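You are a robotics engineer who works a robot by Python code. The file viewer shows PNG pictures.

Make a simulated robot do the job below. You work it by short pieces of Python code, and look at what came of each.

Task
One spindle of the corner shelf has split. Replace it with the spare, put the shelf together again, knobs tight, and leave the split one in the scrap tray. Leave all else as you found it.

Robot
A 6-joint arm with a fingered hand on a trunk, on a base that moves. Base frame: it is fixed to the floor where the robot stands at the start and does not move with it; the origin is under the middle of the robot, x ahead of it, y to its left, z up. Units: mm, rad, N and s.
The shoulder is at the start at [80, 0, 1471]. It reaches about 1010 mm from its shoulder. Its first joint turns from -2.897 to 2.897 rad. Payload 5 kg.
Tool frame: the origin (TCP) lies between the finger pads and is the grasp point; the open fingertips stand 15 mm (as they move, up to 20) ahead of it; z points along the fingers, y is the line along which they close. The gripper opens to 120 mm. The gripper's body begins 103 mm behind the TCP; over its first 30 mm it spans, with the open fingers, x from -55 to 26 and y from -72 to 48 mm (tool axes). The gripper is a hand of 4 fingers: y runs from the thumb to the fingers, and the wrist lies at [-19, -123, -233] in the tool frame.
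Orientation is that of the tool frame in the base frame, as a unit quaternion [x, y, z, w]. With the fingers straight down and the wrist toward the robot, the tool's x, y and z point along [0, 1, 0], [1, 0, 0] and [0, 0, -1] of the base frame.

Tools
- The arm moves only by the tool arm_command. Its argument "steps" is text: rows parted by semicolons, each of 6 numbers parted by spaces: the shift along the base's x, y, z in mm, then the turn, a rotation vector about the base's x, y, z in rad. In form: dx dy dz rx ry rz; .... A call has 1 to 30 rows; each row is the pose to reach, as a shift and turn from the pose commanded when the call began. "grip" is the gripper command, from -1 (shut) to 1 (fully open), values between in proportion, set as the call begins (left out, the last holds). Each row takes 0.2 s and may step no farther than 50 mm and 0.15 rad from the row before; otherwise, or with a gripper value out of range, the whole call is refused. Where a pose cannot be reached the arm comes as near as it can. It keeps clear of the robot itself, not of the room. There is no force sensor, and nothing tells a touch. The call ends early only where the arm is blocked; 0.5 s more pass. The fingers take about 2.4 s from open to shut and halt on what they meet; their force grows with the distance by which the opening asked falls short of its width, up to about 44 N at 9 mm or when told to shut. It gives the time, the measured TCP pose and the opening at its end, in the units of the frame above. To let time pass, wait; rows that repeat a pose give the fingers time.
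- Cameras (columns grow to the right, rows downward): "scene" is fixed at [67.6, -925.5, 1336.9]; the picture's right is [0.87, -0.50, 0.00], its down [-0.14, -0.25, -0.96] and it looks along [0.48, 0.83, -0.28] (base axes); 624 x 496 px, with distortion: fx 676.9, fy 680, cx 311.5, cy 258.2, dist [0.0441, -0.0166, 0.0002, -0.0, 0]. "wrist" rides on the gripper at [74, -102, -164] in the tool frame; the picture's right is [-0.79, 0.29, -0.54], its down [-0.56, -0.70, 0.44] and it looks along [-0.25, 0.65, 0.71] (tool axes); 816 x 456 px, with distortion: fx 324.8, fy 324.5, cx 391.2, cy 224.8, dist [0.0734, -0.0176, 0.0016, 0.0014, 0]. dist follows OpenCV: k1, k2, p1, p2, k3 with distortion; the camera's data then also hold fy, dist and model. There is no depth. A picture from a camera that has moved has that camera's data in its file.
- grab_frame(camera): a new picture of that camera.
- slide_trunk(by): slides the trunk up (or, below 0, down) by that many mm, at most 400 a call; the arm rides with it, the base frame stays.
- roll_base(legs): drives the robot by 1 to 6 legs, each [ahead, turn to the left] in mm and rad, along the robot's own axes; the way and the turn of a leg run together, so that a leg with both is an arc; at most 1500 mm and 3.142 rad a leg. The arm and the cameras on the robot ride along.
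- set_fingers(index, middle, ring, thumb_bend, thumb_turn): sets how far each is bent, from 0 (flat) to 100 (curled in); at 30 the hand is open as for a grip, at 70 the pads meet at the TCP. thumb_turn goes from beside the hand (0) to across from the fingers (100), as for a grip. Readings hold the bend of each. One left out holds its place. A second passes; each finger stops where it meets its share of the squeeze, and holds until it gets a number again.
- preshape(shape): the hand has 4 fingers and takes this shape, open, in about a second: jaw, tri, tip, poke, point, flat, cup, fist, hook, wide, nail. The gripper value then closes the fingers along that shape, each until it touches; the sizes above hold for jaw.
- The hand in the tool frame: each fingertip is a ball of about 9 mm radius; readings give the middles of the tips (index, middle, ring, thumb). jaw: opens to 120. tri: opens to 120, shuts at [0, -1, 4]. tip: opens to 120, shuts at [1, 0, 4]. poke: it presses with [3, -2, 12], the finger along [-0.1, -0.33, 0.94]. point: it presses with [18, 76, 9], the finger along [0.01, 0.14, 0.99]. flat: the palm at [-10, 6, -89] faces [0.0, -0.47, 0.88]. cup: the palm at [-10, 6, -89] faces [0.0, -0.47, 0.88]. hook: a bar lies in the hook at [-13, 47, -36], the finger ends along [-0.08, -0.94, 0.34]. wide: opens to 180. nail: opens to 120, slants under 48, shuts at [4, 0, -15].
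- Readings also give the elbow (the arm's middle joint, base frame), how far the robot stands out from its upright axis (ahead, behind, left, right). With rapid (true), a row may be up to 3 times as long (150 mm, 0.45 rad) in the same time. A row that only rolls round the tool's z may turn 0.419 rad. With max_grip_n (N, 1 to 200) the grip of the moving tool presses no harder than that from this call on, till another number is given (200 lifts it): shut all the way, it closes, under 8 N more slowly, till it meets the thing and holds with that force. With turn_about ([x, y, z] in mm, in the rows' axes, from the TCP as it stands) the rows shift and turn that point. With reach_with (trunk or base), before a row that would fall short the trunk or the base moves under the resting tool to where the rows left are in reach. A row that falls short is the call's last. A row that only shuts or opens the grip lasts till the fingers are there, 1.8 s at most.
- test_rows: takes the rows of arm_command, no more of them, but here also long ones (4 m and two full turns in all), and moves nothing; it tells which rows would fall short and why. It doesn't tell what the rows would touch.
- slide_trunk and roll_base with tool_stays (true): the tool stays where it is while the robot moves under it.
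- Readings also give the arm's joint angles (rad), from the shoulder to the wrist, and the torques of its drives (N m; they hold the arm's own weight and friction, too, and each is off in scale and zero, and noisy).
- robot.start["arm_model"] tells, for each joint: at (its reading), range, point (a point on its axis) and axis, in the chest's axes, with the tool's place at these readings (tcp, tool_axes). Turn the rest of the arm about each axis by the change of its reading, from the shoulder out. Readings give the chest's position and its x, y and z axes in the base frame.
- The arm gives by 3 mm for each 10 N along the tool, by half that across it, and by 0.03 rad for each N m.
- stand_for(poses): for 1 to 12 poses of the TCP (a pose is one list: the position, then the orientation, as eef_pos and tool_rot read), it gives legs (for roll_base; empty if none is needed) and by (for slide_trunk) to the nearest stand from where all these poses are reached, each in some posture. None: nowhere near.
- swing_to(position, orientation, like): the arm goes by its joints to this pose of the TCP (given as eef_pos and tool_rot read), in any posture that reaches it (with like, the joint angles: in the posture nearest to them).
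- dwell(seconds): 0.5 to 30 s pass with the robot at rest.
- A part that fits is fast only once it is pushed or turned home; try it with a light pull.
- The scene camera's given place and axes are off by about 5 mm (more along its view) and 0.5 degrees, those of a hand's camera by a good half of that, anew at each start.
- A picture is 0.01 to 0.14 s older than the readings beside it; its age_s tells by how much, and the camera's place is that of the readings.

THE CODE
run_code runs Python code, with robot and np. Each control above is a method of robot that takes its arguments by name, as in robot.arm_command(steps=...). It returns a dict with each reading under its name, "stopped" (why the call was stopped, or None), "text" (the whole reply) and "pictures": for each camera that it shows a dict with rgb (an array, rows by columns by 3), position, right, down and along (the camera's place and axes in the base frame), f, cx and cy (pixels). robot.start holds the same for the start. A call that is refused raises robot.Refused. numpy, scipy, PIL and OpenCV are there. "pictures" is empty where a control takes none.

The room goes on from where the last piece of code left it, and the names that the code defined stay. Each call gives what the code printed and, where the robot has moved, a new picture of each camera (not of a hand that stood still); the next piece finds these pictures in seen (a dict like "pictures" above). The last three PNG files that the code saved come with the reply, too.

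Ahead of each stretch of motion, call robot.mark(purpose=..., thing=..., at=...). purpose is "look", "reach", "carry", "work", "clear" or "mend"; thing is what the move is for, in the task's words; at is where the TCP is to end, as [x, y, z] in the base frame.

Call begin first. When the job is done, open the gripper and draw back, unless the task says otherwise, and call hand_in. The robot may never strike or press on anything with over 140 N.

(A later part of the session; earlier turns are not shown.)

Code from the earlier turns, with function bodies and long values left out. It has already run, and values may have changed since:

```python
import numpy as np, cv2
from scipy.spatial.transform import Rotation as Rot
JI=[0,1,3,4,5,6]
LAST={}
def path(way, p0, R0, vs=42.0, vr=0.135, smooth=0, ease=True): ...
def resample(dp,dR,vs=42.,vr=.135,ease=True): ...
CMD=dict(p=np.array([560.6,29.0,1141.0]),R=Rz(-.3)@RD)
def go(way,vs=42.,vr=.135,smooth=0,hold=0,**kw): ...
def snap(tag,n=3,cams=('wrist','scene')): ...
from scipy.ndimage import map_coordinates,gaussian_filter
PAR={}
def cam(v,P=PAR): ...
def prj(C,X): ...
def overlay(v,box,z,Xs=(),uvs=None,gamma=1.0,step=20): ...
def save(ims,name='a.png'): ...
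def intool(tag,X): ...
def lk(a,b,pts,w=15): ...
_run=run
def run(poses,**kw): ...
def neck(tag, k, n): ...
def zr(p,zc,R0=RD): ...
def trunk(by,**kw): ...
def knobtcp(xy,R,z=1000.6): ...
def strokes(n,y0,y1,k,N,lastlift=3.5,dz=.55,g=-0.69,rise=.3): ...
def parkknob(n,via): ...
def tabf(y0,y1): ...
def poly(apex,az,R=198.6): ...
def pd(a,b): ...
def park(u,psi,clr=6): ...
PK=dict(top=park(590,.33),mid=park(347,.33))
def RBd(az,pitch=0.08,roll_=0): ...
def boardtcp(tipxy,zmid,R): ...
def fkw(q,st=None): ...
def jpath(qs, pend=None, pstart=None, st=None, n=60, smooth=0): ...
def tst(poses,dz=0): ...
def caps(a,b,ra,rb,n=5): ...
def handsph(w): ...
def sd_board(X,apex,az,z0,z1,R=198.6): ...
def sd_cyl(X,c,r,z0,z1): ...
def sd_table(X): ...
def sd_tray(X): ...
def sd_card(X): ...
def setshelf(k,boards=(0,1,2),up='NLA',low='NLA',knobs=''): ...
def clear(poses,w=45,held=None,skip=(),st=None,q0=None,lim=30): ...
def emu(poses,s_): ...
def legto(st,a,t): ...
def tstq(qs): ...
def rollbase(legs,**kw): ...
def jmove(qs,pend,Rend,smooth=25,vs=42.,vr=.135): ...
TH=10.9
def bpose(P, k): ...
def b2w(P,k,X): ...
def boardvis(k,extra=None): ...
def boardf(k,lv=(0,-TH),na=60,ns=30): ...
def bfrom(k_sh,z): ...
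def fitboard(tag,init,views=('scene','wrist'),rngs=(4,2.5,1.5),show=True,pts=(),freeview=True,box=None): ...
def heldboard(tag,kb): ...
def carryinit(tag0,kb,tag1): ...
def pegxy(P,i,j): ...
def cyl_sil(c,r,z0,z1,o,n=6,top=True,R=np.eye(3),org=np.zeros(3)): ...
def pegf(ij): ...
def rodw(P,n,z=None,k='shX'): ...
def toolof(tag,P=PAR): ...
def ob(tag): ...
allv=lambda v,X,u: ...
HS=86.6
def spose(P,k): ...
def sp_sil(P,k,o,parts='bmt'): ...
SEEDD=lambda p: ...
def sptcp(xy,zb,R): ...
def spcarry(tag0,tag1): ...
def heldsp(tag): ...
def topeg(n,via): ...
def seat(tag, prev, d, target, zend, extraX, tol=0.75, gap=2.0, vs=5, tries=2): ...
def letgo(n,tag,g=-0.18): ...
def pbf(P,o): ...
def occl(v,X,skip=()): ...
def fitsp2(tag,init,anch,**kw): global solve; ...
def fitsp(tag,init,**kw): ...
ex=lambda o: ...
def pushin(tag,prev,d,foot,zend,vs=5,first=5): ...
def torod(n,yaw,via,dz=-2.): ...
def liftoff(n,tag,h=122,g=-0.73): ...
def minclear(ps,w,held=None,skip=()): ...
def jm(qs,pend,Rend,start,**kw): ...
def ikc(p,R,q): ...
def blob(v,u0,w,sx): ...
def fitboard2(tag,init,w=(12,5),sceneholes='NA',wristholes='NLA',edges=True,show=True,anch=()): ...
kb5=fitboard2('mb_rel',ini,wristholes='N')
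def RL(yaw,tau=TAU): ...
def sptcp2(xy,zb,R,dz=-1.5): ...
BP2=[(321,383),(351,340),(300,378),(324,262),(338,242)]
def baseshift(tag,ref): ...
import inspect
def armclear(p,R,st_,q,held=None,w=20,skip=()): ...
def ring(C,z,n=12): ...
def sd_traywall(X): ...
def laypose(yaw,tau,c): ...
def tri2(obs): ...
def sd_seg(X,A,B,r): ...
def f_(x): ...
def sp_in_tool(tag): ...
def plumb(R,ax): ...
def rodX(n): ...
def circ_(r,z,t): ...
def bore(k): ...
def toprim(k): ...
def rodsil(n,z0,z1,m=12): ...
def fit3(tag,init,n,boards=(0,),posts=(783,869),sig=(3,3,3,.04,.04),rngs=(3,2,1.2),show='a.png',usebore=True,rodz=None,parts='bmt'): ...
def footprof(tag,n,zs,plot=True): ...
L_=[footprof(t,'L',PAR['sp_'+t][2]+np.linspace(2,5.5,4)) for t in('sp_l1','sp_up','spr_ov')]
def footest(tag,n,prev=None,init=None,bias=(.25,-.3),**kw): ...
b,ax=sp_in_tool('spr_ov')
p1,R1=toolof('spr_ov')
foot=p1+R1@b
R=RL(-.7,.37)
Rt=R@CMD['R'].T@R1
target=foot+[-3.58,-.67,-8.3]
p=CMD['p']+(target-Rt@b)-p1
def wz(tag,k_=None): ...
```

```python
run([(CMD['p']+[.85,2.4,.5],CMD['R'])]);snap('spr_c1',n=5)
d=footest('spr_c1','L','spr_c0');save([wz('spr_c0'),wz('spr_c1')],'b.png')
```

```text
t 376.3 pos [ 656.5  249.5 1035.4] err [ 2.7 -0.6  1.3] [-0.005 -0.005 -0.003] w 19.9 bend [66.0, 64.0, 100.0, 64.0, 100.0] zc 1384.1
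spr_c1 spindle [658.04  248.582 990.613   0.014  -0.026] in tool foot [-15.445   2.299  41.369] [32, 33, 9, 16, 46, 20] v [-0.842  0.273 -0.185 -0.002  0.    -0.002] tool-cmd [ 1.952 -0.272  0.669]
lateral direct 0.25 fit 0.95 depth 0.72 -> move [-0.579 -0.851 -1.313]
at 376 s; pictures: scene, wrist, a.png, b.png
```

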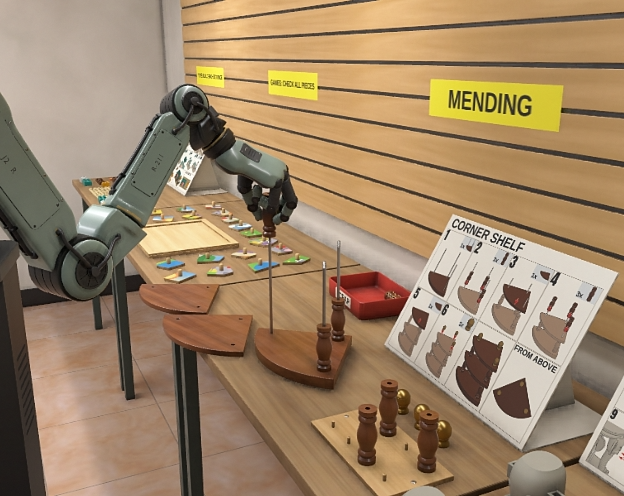

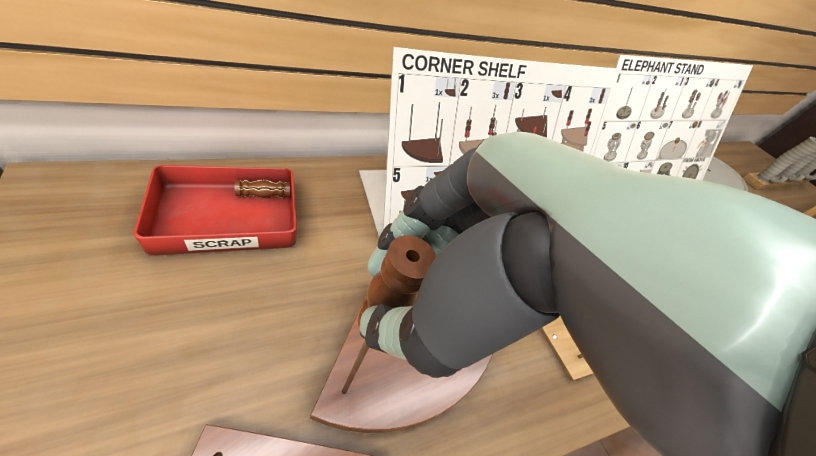

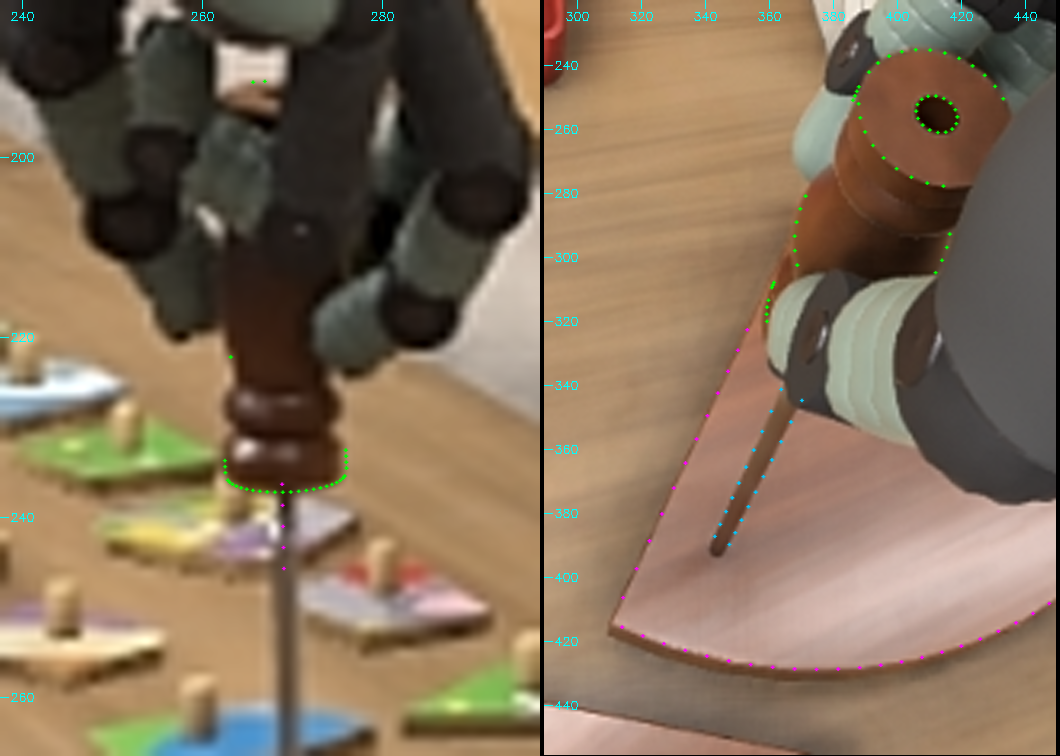

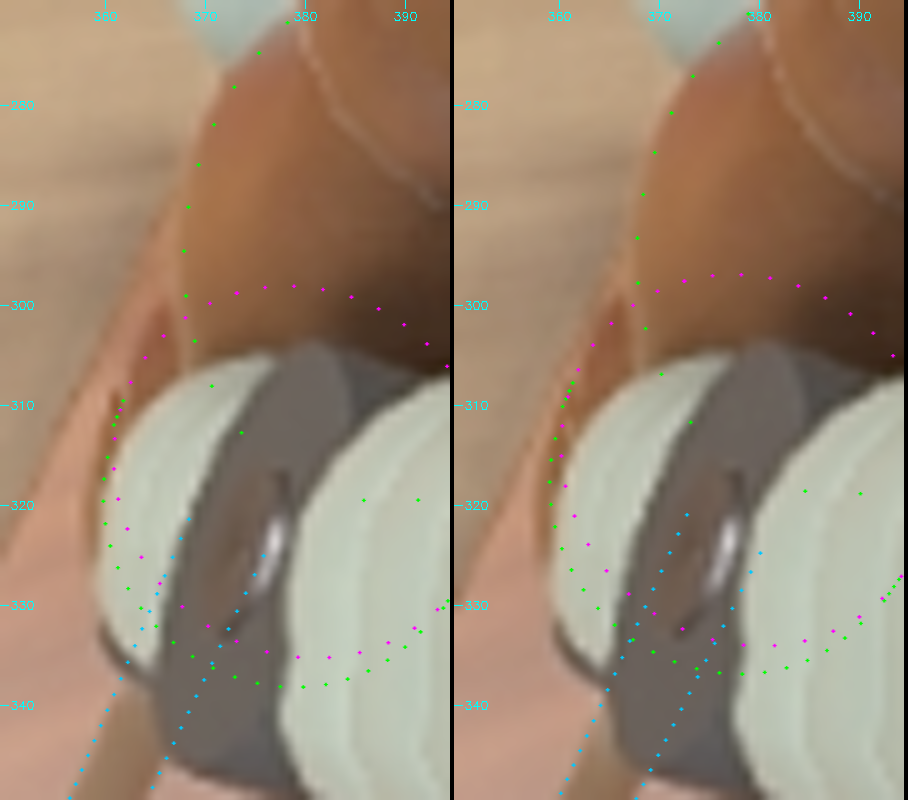

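```python
robot.mark(purpose='work',thing='spare spindle',at=(CMD['p']-[0,0,209]).round().tolist())
run(path([(CMD['p']+[-.25,-.4,-5],CMD['R'])],CMD['p'],CMD['R'],vs=2.5,ease=False));snap('spr_i0',n=4)
d=footest('spr_i0','L','spr_c1');print(LAST['fingertips'],LAST['joint torques'])
```

```text
t 377.4 pos [ 656.1  249.2 1031.3] err [ 2.6 -0.5  2.2] [-0.003 -0.006 -0.002] w 19.9 bend [66.0, 64.0, 100.0, 64.0, 100.0] zc 1384.1
spr_i0 spindle [657.138 248.486 986.854   0.017  -0.025] in tool foot [-15.365   1.9    41.13 ] [30, 33, 8, 16, 45, 18] v [-0.678  0.647 -0.299 -0.    -0.    -0.002] tool-cmd [ 1.568 -0.25   1.66 ]
lateral direct 0.05 fit 0.18 depth 0.23 -> move [-0.005 -0.59   2.446]
[[11.2, 15.7, 4.4], [-11.5, 18.4, 4.6], [-33.5, -4.8, -78.4], [0.1, -19.2, 3.0]] [-1.08, 26.19, -0.49, 6.55, -0.4, 1.8, 0.01]
at 377 s; pictures: scene, wrist, a.png
```

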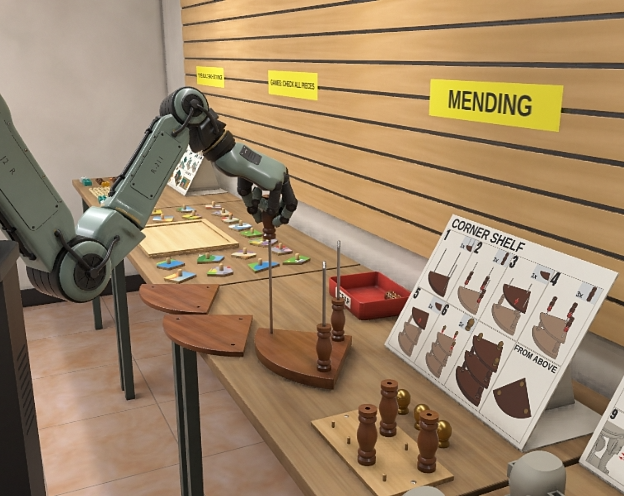

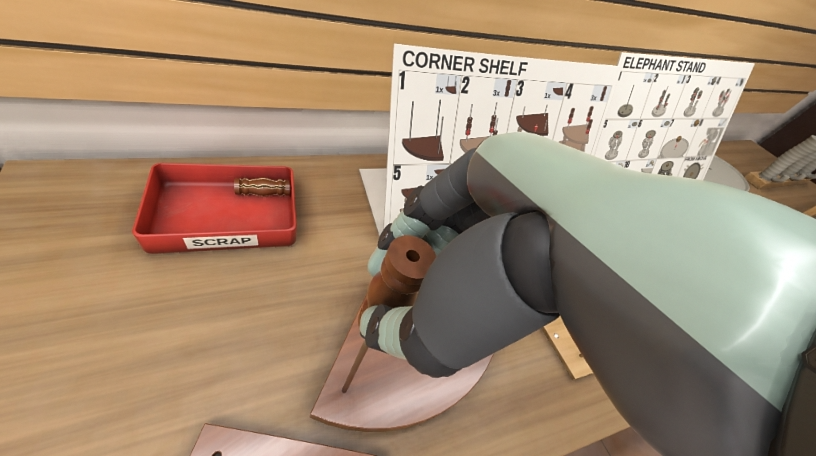

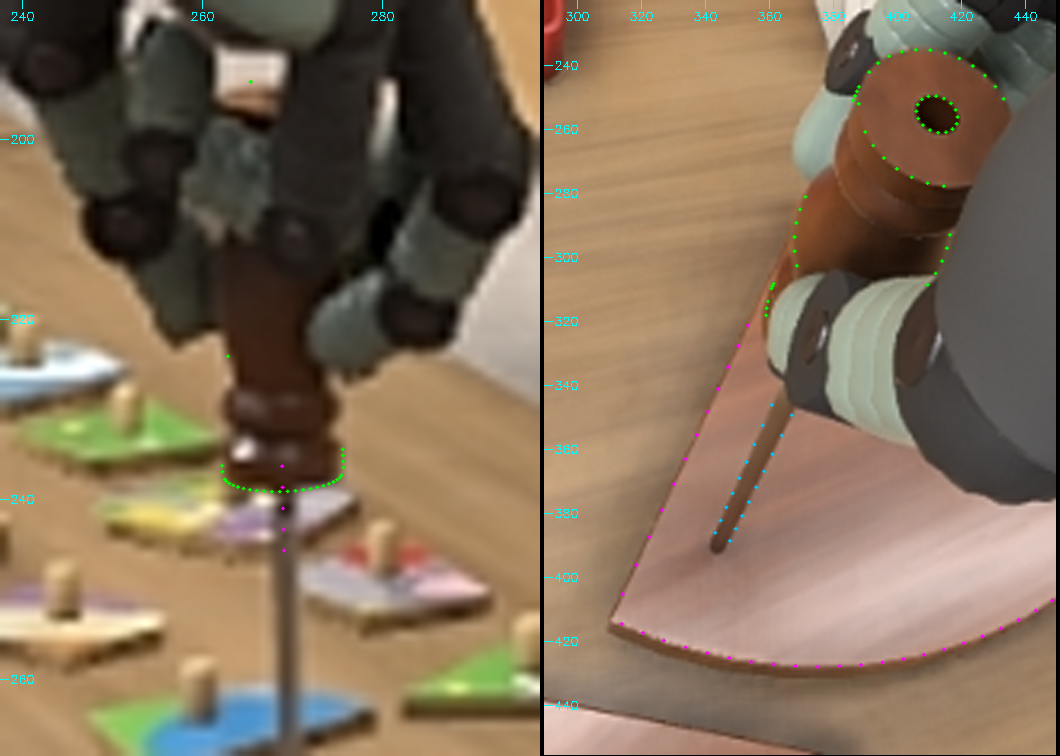

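```python
b,ax=sp_in_tool('spr_i0');p1,R1=toolof('spr_i0');mid_t=b+ax*HS/2;off=p1-CMD['p'];dR=R1@CMD['R'].T;rc=rodw(PAR,'L')[:2]+[.2,-.1]
def cmdmid(zfoot,R): return np.r_[rc,zfoot+HS/2]-dR@R@mid_t-off
Ra=CMD['R'];Rb=RL(-.7)
ps=path([(cmdmid(965,Ra),Ra)],CMD['p'],Ra,vs=5,ease=False);ps+=path([(cmdmid(890,Rb),Rb)],*ps[-1],vs=12,ease=False)
print(ps[0][0]-CMD['p'],ps[-1][0]);run(ps);snap('spr_i1',n=3)
kk=fit3('spr_i1',np.r_[rc,890,0,0],'L',usebore=False,rodz=880,sig=(2,2,5,.02,.02));print(LAST['fingertips'],baseshift('spr_i1','spr_ov'))
```

```text
[ 0.203  0.1   -4.367] [654.544 250.186 932.283]
t 380.2 pos [656.5 250.1 934.8] err [ 2.  -0.1  2.5] [ 0.     0.001 -0.004] w 19.8 bend [68.0, 65.0, 100.0, 64.0, 100.0] zc 1384.1
spr_i1 spindle [657.823 247.387 890.682  -0.005  -0.028] in tool foot [-19.914   3.265  39.473] [16, 14, 7, 41, 13] v [ 0.049  0.461  0.496  0.002  0.001 -0.001] tool-cmd [2.202 0.868 2.566]
[[10.8, 14.6, 2.9], [-11.5, 18.4, 4.6], [-33.5, -4.8, -78.4], [0.1, -19.2, 3.0]] [[-0.1, -0.0], [-0.0, -0.2], [0.1, -0.0], [-0.1, -0.1], [0.1, 0.7]]
at 380 s; pictures: scene, wrist, a.png
```

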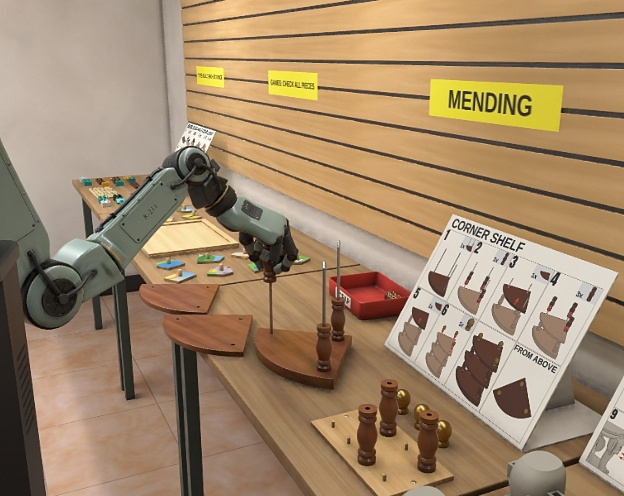

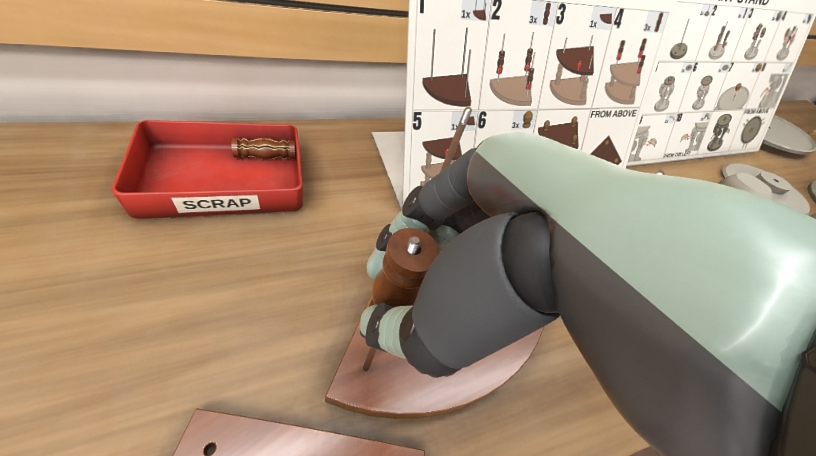

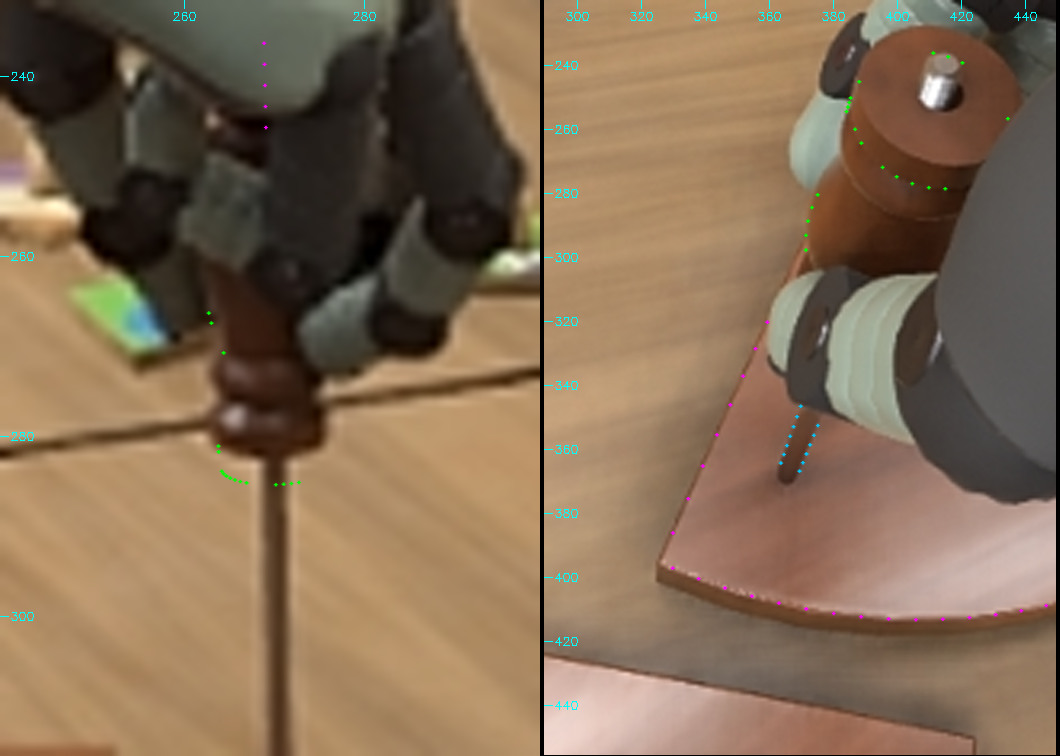

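```python
kk=fit3('spr_i1',np.r_[rc,897,0,0],'L',usebore=False,rodz=885,sig=(1,1,5,.008,.008))
for t in('spr_ov','spr_c1','spr_i0','spr_i1'):
    b,ax=sp_in_tool(t);s=(3.5-b[2])/ax[2];print(t,'axis at finger level',b+s*ax,'height',s)
p1,R1=toolof('spr_i1');a0=intool('spr_i1',np.r_[rc,900]);a1=R1.T@[0,0,1];print('rod at finger level',a0+(3.5-a0[2])/a1[2]*a1)
```

```text
spr_i1 spindle [655.823 248.332 897.097   0.002  -0.006] in tool foot [-17.294   0.97   32.18 ] [32, 24, 8, 41, 12] v [ 0.157  0.393 -0.823  0.001  0.001 -0.002] tool-cmd [2.31  0.801 1.248]
spr_ov axis at finger level [-1.9    1.505  3.5  ] height 39.75035756868356
spr_c1 axis at finger level [-1.982  2.117  3.5  ] height 40.19098372218058
spr_i0 axis at finger level [-1.993  1.818  3.5  ] height 39.935769188000286
spr_i1 axis at finger level [-4.689  0.821  3.5  ] height 31.328060139751816
rod at finger level [-3.674  1.938  3.5  ]
at 380 s; pictures: a.png
```

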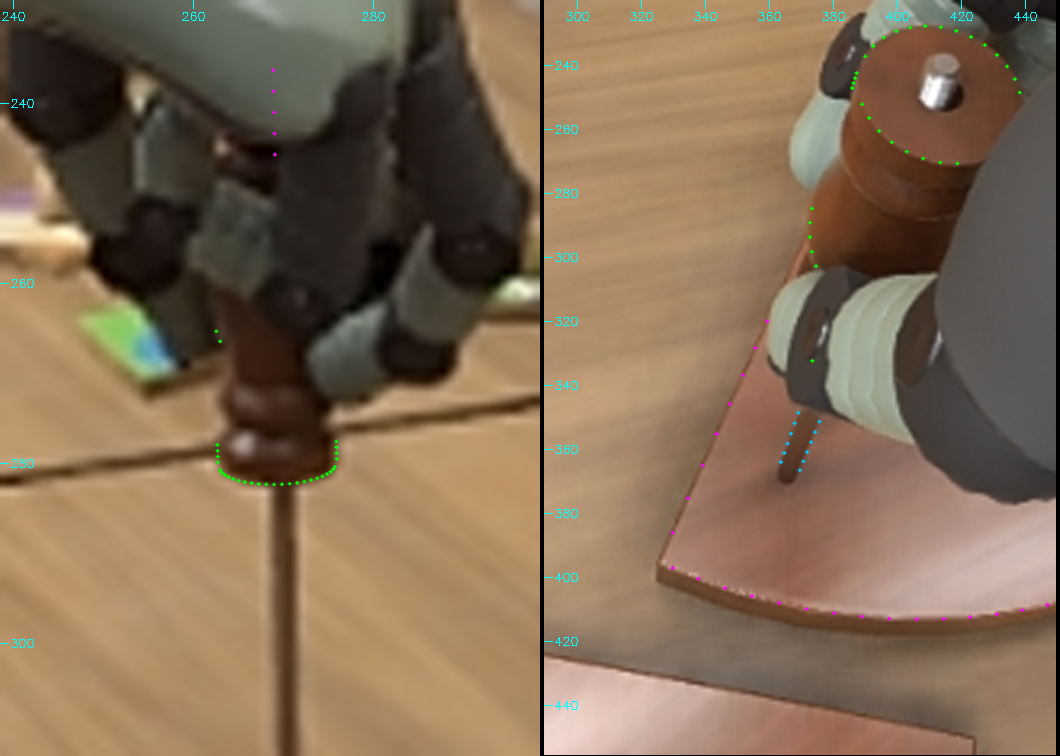

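```python
p=CMD['p']+[0,-.3,-116]
ps=path([(p+[0,0,10],CMD['R'])],CMD['p'],CMD['R'],vs=14);ps+=path([(p,CMD['R'])],*ps[-1],vs=5,ease=False)
clear(ps,20,lim=40)
run(ps);snap('spr_i2',n=3)
kk=fit3('spr_i2',np.r_[rc,783,0,0],'L',usebore=False,rodz=790,sig=(1,1,5,.008,.008));print(LAST['fingertips'],baseshift('spr_i2','spr_ov'))
```

```text
rows 11 bad 0 margin [2.04 1.3  0.69 2.41 0.56 1.7 ] min|q6| 1.17 maxdq 0.03
{'table': (37, 10, [-11, 19, 5]), 'sh_b0': (17, 10, [-11, 19, 5]), 'sh_rodL': (6, 0, [-11, 19, 5])}
t 382.6 pos [657.  250.2 819.9] err [2.5 0.3 3.6] [ 0.001 -0.001 -0.003] w 19.8 bend [68.0, 64.0, 100.0, 63.0, 100.0] zc 1383.5
spr_i2 spindle [656.559 247.987 782.135   0.005  -0.007] in tool foot [-16.504   0.98   32.793] [30, 24, 9, 31, 0] v [ 0.421 -0.161 -0.97   0.     0.    -0.001] tool-cmd [ 2.332 -0.007  2.526]
[[10.8, 14.6, 2.9], [-10.6, 19.3, 4.3], [-33.5, -4.8, -78.4], [0.1, -19.2, 3.0]] [[-0.5, -0.0], [-0.0, -0.1], [-18.1, -6.4], [-0.0, -0.1], [0.2, 0.6]]
at 383 s; pictures: scene, wrist, a.png
```

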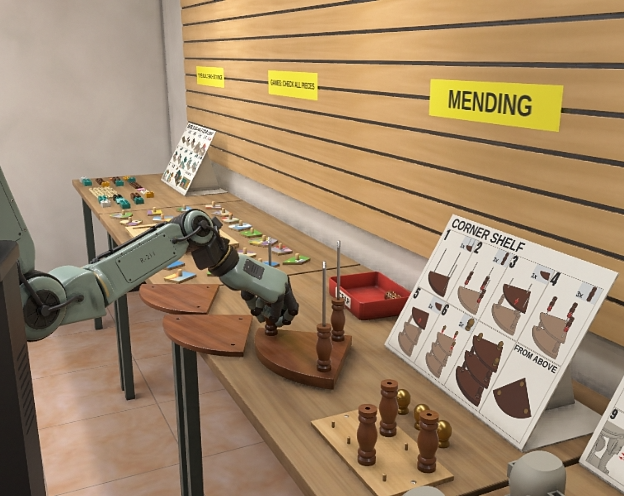

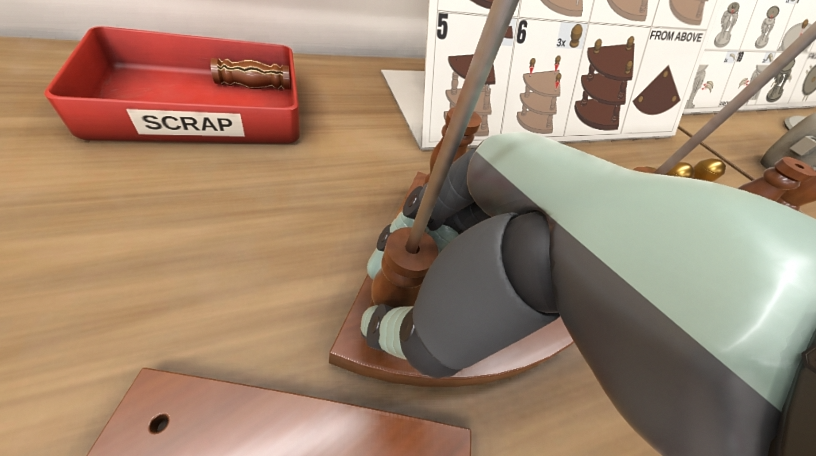

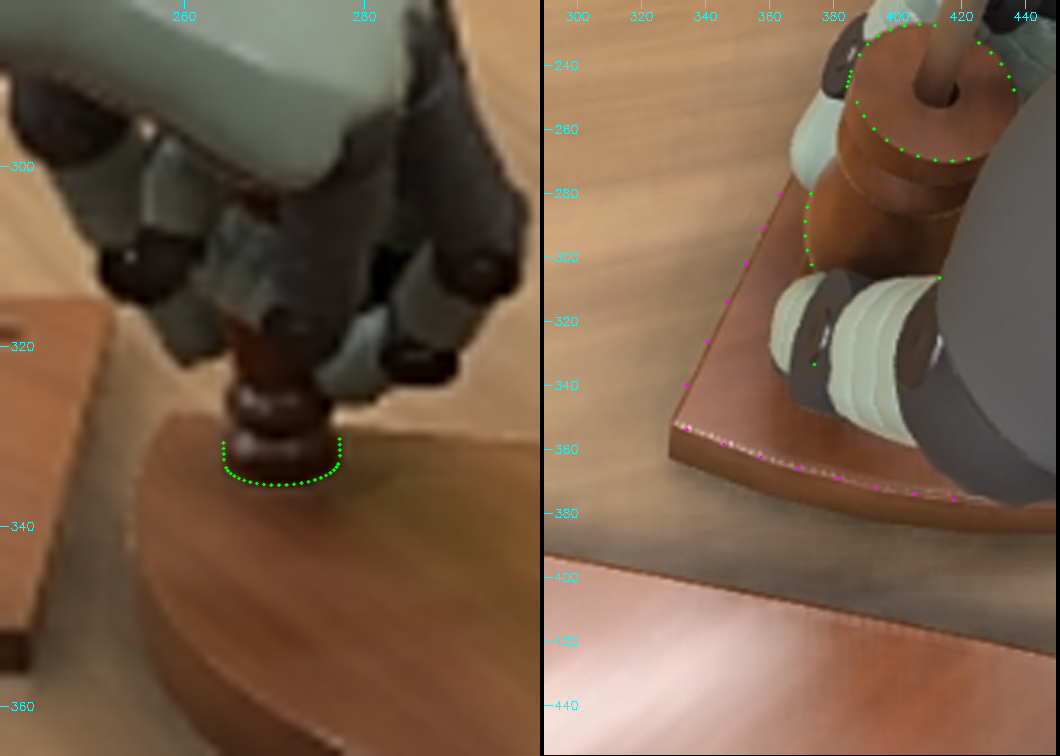

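```python
print({n:[kk for kk in PK[n]] for n in PK},PK['top']['cmd'])
for t in ('tb_pre','tb_in','tb_grip','tb_l1','tb_l2','tb_over','tb_down','tb_rel','mb_pre','mb_in','mb_grip','mb_l1','mb_l2','mb_over','mb_down','mb_rel'):
    o=ob(t);p,R=toolof(t);k_='b_'+t
    print(t,p.round(1),(p-o['cmd'][0]).round(1),np.round(o['r']['joint angles'],2)[JI],o['r']['width'],o['r']['fingertips'][0],o['r']['fingertips'][1],o['r']['fingertips'][3],PAR.get(k_), Rot.from_matrix(R@o['cmd'][1].T).as_rotvec())
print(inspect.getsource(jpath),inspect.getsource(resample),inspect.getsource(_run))
print(LAST['joint angles'])
```

```text
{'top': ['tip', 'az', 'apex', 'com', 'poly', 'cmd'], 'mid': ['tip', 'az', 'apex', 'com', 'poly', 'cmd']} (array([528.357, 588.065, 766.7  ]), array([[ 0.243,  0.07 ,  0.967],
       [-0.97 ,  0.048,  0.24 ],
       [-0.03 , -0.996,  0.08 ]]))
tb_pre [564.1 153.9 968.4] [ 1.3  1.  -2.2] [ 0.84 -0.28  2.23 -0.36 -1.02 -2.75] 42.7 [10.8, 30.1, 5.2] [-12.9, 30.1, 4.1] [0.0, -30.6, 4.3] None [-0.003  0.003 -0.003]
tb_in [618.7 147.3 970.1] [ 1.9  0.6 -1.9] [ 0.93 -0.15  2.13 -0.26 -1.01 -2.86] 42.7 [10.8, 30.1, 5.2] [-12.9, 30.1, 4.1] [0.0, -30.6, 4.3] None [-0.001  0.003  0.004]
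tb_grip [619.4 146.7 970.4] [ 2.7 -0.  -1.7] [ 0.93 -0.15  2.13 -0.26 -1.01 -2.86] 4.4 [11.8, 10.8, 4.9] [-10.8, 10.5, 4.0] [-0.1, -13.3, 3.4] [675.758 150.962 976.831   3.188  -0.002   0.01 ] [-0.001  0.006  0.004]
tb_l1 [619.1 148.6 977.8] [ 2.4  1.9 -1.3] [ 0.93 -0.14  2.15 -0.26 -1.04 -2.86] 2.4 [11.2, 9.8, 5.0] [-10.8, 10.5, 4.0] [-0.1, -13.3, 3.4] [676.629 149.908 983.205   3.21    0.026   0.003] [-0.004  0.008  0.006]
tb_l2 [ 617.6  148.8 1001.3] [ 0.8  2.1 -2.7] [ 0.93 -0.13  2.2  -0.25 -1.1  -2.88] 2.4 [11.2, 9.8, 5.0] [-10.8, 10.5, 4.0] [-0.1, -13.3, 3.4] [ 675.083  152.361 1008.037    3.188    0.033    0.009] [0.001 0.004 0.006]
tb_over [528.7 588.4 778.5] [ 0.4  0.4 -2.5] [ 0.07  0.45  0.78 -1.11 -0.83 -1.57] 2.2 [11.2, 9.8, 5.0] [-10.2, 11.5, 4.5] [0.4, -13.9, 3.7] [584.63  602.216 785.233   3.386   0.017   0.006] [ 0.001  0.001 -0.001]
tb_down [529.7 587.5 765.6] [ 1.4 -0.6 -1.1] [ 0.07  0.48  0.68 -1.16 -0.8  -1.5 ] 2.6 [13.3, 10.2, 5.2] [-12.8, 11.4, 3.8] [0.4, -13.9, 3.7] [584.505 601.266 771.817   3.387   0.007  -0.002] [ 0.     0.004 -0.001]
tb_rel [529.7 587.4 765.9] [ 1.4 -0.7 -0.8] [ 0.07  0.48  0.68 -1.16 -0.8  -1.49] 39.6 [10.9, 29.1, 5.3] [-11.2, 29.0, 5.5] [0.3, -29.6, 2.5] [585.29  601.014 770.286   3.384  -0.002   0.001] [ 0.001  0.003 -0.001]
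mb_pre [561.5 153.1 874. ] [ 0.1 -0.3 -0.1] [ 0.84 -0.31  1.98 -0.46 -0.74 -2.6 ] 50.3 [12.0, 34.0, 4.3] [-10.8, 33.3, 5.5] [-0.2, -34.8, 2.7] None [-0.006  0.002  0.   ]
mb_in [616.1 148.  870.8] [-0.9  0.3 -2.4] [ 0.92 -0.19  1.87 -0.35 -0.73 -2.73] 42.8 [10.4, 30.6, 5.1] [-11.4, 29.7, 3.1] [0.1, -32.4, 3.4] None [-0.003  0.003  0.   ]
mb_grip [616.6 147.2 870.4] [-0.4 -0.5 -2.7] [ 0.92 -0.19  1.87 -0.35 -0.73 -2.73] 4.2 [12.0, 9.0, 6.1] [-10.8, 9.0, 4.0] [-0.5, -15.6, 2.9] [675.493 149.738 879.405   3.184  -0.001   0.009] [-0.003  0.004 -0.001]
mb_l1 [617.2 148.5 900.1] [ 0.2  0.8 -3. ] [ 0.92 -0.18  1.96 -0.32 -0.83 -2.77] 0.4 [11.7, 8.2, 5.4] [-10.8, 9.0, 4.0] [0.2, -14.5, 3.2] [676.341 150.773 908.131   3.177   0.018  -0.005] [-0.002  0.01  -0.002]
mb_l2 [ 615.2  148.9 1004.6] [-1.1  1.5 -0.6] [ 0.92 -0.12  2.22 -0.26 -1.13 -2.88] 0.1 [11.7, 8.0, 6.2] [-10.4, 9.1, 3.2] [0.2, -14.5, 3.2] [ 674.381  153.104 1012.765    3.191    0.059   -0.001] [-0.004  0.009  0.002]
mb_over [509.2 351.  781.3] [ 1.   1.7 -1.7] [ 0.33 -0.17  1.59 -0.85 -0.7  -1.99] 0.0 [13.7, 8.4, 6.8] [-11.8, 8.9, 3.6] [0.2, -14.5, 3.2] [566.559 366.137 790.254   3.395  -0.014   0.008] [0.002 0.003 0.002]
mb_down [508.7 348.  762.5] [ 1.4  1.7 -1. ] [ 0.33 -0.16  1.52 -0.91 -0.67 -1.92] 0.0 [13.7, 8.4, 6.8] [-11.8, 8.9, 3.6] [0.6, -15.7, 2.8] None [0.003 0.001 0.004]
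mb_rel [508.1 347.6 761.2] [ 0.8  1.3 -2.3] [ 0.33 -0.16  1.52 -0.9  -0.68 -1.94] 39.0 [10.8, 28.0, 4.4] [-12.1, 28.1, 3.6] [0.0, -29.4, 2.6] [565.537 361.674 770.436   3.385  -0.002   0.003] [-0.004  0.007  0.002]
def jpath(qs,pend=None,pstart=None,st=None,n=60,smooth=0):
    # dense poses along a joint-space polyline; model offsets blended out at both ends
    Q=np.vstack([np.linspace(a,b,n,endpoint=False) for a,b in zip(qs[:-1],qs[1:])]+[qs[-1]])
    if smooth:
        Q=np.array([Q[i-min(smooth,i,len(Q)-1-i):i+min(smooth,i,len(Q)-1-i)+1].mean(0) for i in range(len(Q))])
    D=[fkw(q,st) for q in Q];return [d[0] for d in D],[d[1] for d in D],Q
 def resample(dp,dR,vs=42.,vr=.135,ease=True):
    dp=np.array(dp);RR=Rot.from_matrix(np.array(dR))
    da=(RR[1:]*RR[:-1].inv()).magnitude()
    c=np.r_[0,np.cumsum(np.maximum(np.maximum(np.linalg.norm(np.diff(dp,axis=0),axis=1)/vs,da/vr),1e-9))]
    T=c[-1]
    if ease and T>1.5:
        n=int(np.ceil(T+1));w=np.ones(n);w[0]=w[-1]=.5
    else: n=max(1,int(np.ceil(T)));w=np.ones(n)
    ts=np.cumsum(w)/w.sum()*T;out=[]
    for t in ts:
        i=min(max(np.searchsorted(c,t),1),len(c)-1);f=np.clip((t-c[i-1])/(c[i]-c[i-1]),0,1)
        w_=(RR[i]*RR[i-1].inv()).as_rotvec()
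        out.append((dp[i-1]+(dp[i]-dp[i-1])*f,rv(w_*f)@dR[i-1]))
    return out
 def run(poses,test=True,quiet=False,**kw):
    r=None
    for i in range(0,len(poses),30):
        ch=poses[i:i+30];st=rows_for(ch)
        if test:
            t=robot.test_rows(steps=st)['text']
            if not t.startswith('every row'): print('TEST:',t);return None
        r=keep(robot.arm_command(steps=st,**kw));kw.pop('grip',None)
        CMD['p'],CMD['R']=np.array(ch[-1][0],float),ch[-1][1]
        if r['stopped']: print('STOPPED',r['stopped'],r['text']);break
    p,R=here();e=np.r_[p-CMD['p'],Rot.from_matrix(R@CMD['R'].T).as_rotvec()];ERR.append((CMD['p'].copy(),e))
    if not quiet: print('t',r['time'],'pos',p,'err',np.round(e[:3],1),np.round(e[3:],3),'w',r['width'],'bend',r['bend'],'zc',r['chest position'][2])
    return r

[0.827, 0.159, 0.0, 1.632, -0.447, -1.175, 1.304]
at 383 s; pictures: none, as the robot has not moved
```

```python
print(toolof('sp_o')[0]-ob('sp_o')['cmd'][0],toolof('sp_g')[0]-ob('sp_g')['cmd'][0])
azM=PAR[kb5][3]-np.pi;RM=RBd(azM,.08,0);tipM=b2w(PAR,kb5,[199.1-27-119,0,0])[:2];print(tipM,PK['mid']['tip'])
gM=boardtcp(tipM,PAR[kb5][2]-TH/2-2.3,RM);print(gM)
hz=np.array([np.cos(azM),np.sin(azM),0]);preM=gM-55*hz
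hL=np.array([np.cos(-.7+np.pi/2),np.sin(-.7+np.pi/2),0])
pw=CMD['p']-70*hL+[0,0,32]
psA=path([(CMD['p']-25*hL+[0,0,8],CMD['R']),(pw,CMD['R'])],CMD['p'],CMD['R'],vs=25,smooth=20)
q0=np.array(LAST['joint angles']);qa=ikc(pw,CMD['R'],q0);qm=np.array(ob('mb_rel')['r']['joint angles'])
qe=ikc(preM,RM,qm);print(qa,qe)
for via in [(np.array([450,290,860.]),),(np.array([440,300,850.]),)]:
    Rv=fkw((qa*.35+qe*.65),None)[1];qv=ikc(via[0],Rv,qa*.35+qe*.65);qe2=ikc(preM-22*hz+[0,0,6],RM,qe)
    psB=jm([qa,qv,qe2,qe],preM,RM,(pw,CMD['R']));print(len(psB))
    clear(psA+psB,45,lim=45);print(tst(psA+psB))
```

```text
[ 0.817  0.777 -0.737] [-0.375  2.373 -0.973]
[629.496 377.55 ] [512.593 347.334]
[625.197 376.483 761.628]
[ 0.907  0.015  0.     1.893 -0.379 -1.253  1.174] [ 0.433 -0.011  0.     1.366 -0.885 -0.625 -2.033]
32
rows 37 bad 0 margin [1.96 1.02 0.63 1.98 0.72 0.97] min|q6| 0.63 maxdq 0.12
{'table': (-24, 34, [-11, 38, -2]), 'midb': (-16, 35, [-36, 0, -42]), 'sh_b0': (20, 0, [-11, 31, 5]), 'sh_rodL': (17, 0, [11, 31, 5])}
every row is in reach
32
rows 37 bad 0 margin [1.96 1.02 0.65 1.98 0.72 0.97] min|q6| 0.63 maxdq 0.12
{'table': (-23, 34, [11, 32, 5]), 'midb': (-17, 31, [-11, 47, -38]), 'sh_b0': (20, 0, [-11, 31, 5]), 'sh_rodL': (17, 0, [11, 31, 5])}
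every row is in reach
at 383 s; pictures: scene, wrist
```

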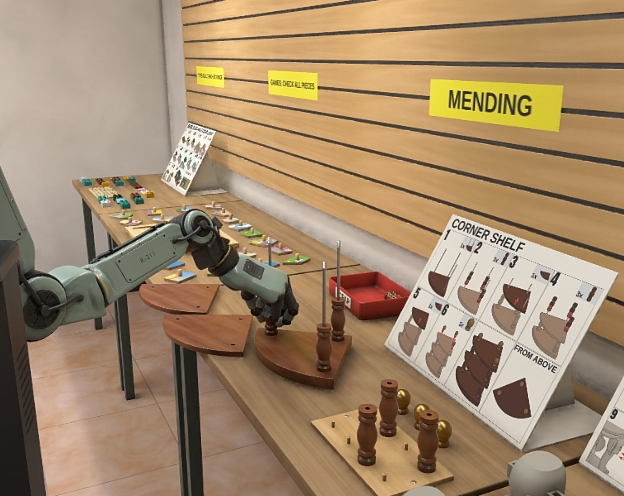

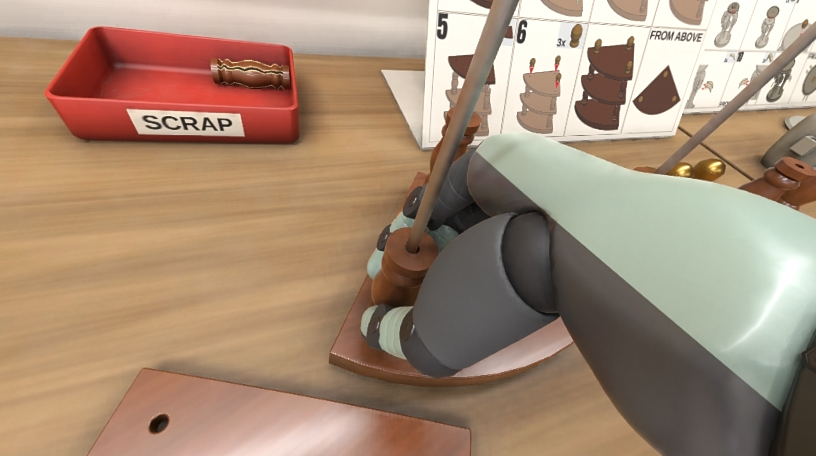

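```python
tipM=b2w(PAR,kb5,[199.1-27,0,0])[:2];print(tipM,PK['mid']['tip'])
gM=boardtcp(tipM,PAR[kb5][2]-TH/2-2.3,RM);print(gM);preM=gM-52*hz
qe=ikc(preM,RM,qm);print(qa,qe)
for via,fr in [(np.array([455,300,850.]),.65),(np.array([450,310,835.]),.75),(np.array([470,290,860.]),.55)]:
    qq=qa*(1-fr)+qe*fr;Rv=fkw(qq,None)[1];qv=ikc(via,Rv,qq);qe2=ikc(preM-14*hz+[0,0,8],RM,qe)
    psB=jm([qa,qv,qe2,qe],preM,RM,(pw,CMD['R']));print(len(psB),fkw(qq,None)[0])
    clear(psA+psB,45,lim=45);print(tst(psA+psB))
psB=jm([qa,qe2,qe],preM,RM,(pw,CMD['R']));print(len(psB));clear(psA+psB,45,lim=45);print(tst(psA+psB));print(np.array([p for p,R in psB]).round())
```

```text
[514.001 348.882] [512.593 347.334]
[509.702 347.814 761.628]
[ 0.907  0.015  0.     1.893 -0.379 -1.253  1.174] [ 0.197 -0.231  0.     1.579 -0.996 -0.807 -1.818]
32 [511.318 244.651 765.655]
rows 37 bad 0 margin [1.96 0.9  0.66 1.87 0.72 1.18] min|q6| 0.81 maxdq 0.1
{'table': (40, 0, [-11, 31, 5]), 'midb': (12, 32, [-11, 32, 5]), 'sh_b0': (20, 0, [-11, 31, 5]), 'sh_rodL': (17, 0, [11, 31, 5])}
every row is in reach
32 [502.629 263.851 766.715]
rows 37 bad 0 margin [1.96 0.9  0.67 1.87 0.75 1.18] min|q6| 0.81 maxdq 0.1
{'table': (24, 17, [11, 32, 5]), 'midb': (11, 19, [11, 32, 5]), 'sh_b0': (20, 0, [-11, 31, 5]), 'sh_rodL': (17, 0, [11, 31, 5])}
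every row is in reach
32 [518.858 232.108 765.998]
rows 37 bad 0 margin [1.96 0.9  0.63 1.87 0.68 1.18] min|q6| 0.81 maxdq 0.1
{'table': (40, 0, [-11, 31, 5]), 'midb': (7, 31, [-11, 32, 5]), 'sh_b0': (20, 0, [-11, 31, 5]), 'sh_rodL': (17, 0, [11, 31, 5])}
every row is in reach
32
rows 37 bad 0 margin [1.96 0.9  0.67 1.87 0.75 1.18] min|q6| 0.81 maxdq 0.1
{'table': (-16, 19, [11, 32, 5]), 'midb': (-17, 23, [-11, 45, -19]), 'sh_b0': (14, 11, [-11, 32, 5]), 'sh_rodL': (17, 0, [11, 31, 5])}
every row is in reach
[[605. 199. 844.]
 [597. 204. 835.]
 [588. 209. 827.]
 [580. 212. 819.]
 [572. 215. 811.]
 [564. 218. 804.]
 [557. 220. 798.]
 [550. 221. 793.]
 [544. 222. 788.]
 [538. 223. 783.]
 [533. 224. 779.]
 [528. 225. 776.]
 [523. 226. 774.]
 [519. 227. 772.]
 [516. 229. 770.]
 [512. 231. 769.]
 [509. 233. 769.]
 [506. 236. 768.]
 [503. 240. 769.]
 [501. 244. 769.]
 [498. 249. 769.]
 [495. 255. 770.]
 [492. 261. 771.]
 [488. 268. 771.]
 [485. 276. 772.]
 [480. 284. 772.]
 [476. 292. 772.]
 [471. 301. 772.]
 [465. 311. 771.]
 [458. 320. 770.]
 [452. 330. 768.]
 [459. 335. 762.]]
at 383 s; pictures: scene, wrist
```

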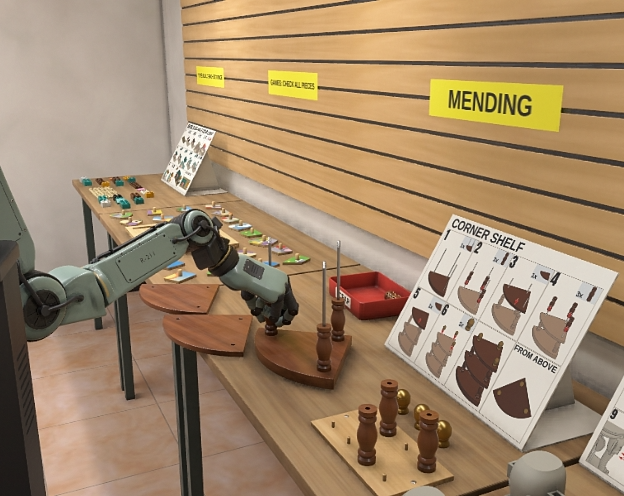

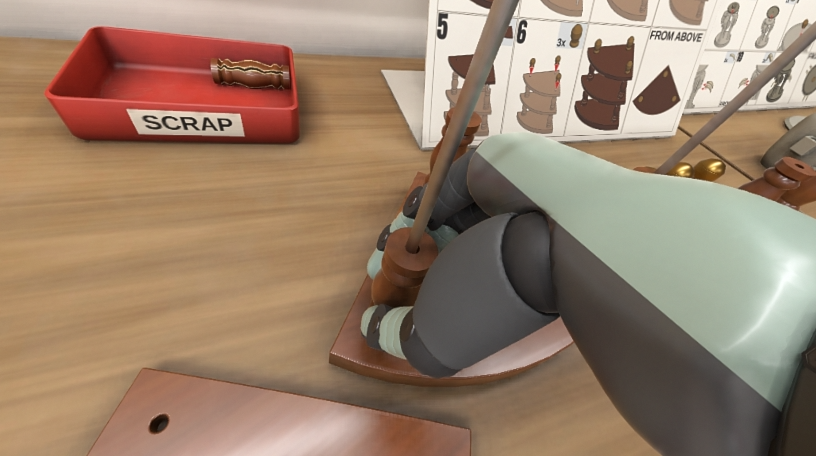

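```python
robot.mark(purpose='clear',thing='spare spindle',at=pw.round().tolist())
offn=np.array([2.5,0,1.5])
qq=qa*.35+qe*.65;qv=ikc(np.array([447,298,850.]),fkw(qq,None)[1],qq);qe2=ikc(preM-18*hz+[0,0,8],RM,qe)
psB=jm([qa,qv,qe2,qe],preM-offn,RM,(pw,CMD['R']))
clear(psA+psB,45,lim=45)
run([(CMD['p'],CMD['R'])],grip=-.22);snap('spr_rel')
run(psA)
setshelf('shX',(0,),'','NLA','')
robot.mark(purpose='reach',thing='middle board',at=gM.round().tolist())
run(psB,grip=-.3);snap('mb2_pre',n=4)
kb=fitboard2('mb2_pre',PAR[kb5],wristholes='NL')
```

```text
rows 37 bad 0 margin [1.96 0.9  0.65 1.86 0.71 1.2 ] min|q6| 0.81 maxdq 0.1
{'table': (40, 0, [-11, 31, 5]), 'midb': (18, 31, [-11, 32, 5]), 'sh_b0': (20, 0, [-11, 31, 5]), 'sh_rodL': (17, 0, [11, 31, 5])}
t 384.3 pos [659.  248.5 816.7] err [ 4.5 -1.4  0.4] [ 0.001  0.003 -0.003] w 45.2 bend [55.0, 54.0, 95.0, 55.0, 100.0] zc 1383.8
t 385.7 pos [612.  195.5 849.9] err [ 2.6 -0.8  1.6] [ 0.003  0.002 -0.007] w 45.3 bend [55.0, 54.0, 95.0, 55.0, 100.0] zc 1383.8
t 392.9 pos [459.3 334.3 761.4] err [ 2.6 -1.   1.3] [ 0.005 -0.    -0.004] w 41.0 bend [56.0, 56.0, 95.0, 57.0, 100.0] zc 1383.8
mb2_pre board [565.652 362.074 774.014   3.386  -0.042  -0.052] view [-0.153 -0.017 -0.243] tool-cmd [ 2.247 -0.114  0.819]
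  holes(bottom) {'A': [646.9, 382.9, 758.7], 'N': [574.7, 262.7, 759.7], 'L': [526.9, 455.0, 768.1]}
  in tool {'A': [-1.8, 18.0, 193.1], 'N': [97.9, 8.5, 94.9], 'L': [-100.3, 1.1, 94.6]} res [[0.1, -0.1], [-0.1, 0.1], [-0.2, 0.0], [-0.1, 0.0]]
at 393 s; pictures: scene, wrist, a.png
```

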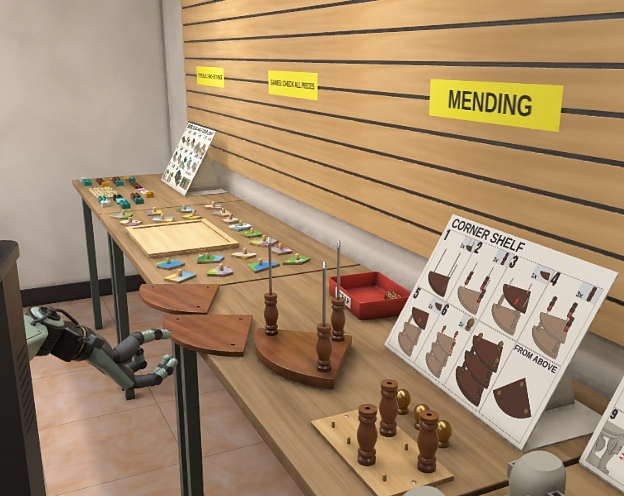

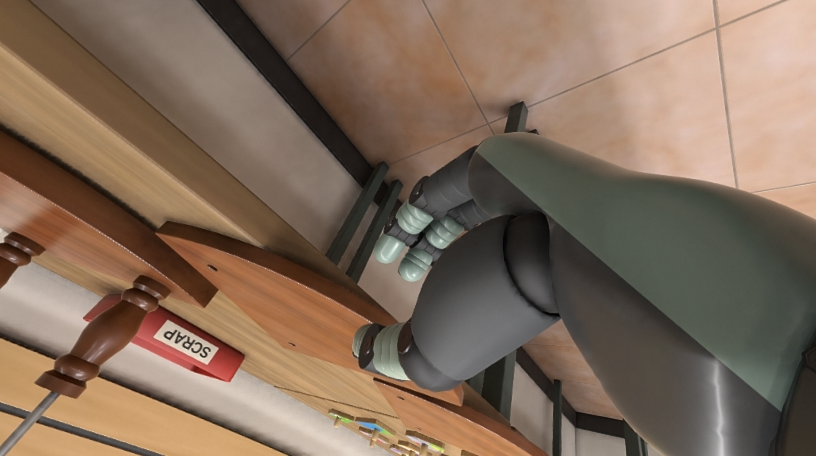

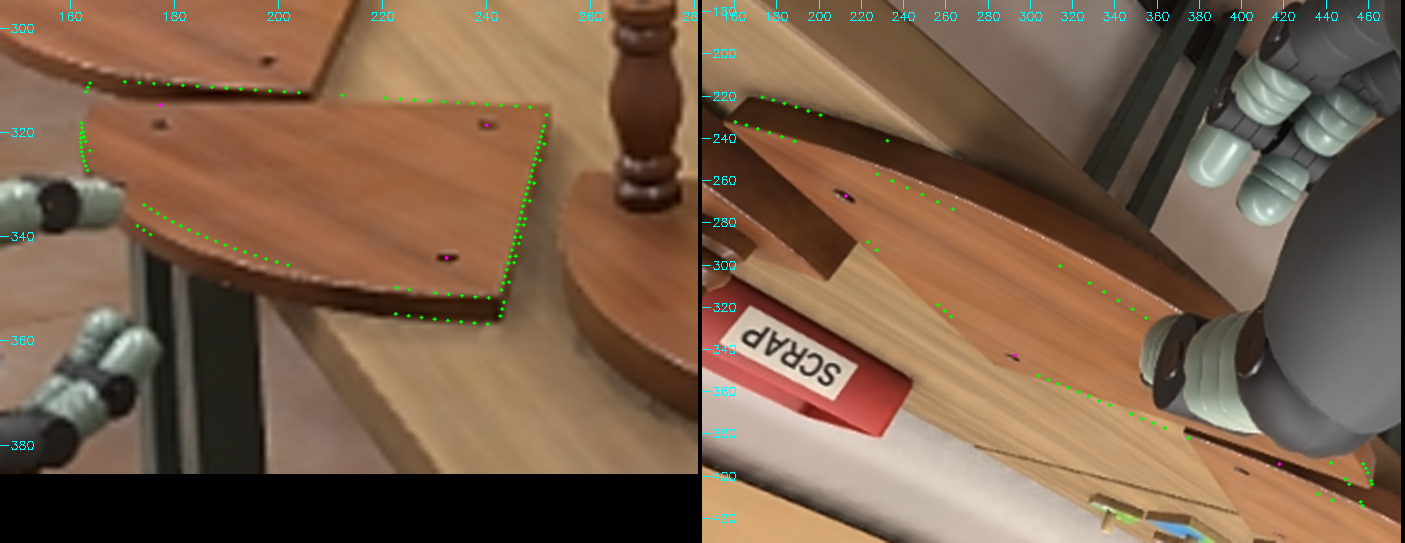

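```python
kb=fitboard2('mb2_pre',PAR[kb5],wristholes='NA',sceneholes='NLA',w=(6,3))
print(baseshift('mb2_pre','mb_rel'),BP2)
a=ob('mb_rel')['scene']['rgb'];c=ob('mb2_pre')['scene']['rgb']
P2=np.array([[324,263],[338,242],[269,238],[323,328],[338,302],[271,296],[270,330],[323,367],[333,388],[256,335],[351,337]],np.float32)
print(np.round(lk(a,c,P2,9),2).tolist())
save([overlay(('mb_rel','scene'),(245,230,365,395),4.5,[np.array([rodw(PAR,n) for n in 'NLA'])]),overlay(('mb2_pre','scene'),(245,230,365,395),4.5,[np.array([rodw(PAR,n) for n in 'NLA'])])],'b.png')
```

```text
mb2_pre board [565.359 361.564 770.314   3.387  -0.002   0.002] view [-0.159 -0.371 -0.837] tool-cmd [ 2.241 -0.468  0.225]
  holes(bottom) {'A': [647.4, 382.2, 759.6], 'N': [575.3, 261.8, 759.2], 'L': [527.1, 454.2, 759.6]}
  in tool {'A': [-1.2, 16.4, 193.6], 'N': [98.5, 8.5, 95.3], 'L': [-99.8, 8.7, 94.1]} res [[-0.2, -0.3], [-0.2, 0.2], [-0.1, 0.3], [0.0, -0.2], [-0.1, -0.2]]
[[11.2, 1.0], [-0.0, -0.1], [0.0, -0.0], [0.1, -0.0], [-0.0, -0.2]] [(321, 383), (351, 340), (300, 378), (324, 262), (338, 242)]
[[0.07999999821186066, -0.03999999910593033], [-0.03999999910593033, -0.15000000596046448], [-0.07000000029802322, 0.029999999329447746], [0.05000000074505806, 0.009999999776482582], [0.0, -0.029999999329447746], [0.029999999329447746, 0.25], [-0.28999999165534973, 0.1599999964237213], [-0.05000000074505806, -0.019999999552965164], [-45.400001525878906, -14.720000267028809], [0.10000000149011612, 0.07999999821186066], [-0.029999999329447746, -0.11999999731779099]]
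at 393 s; pictures: a.png, b.png
```

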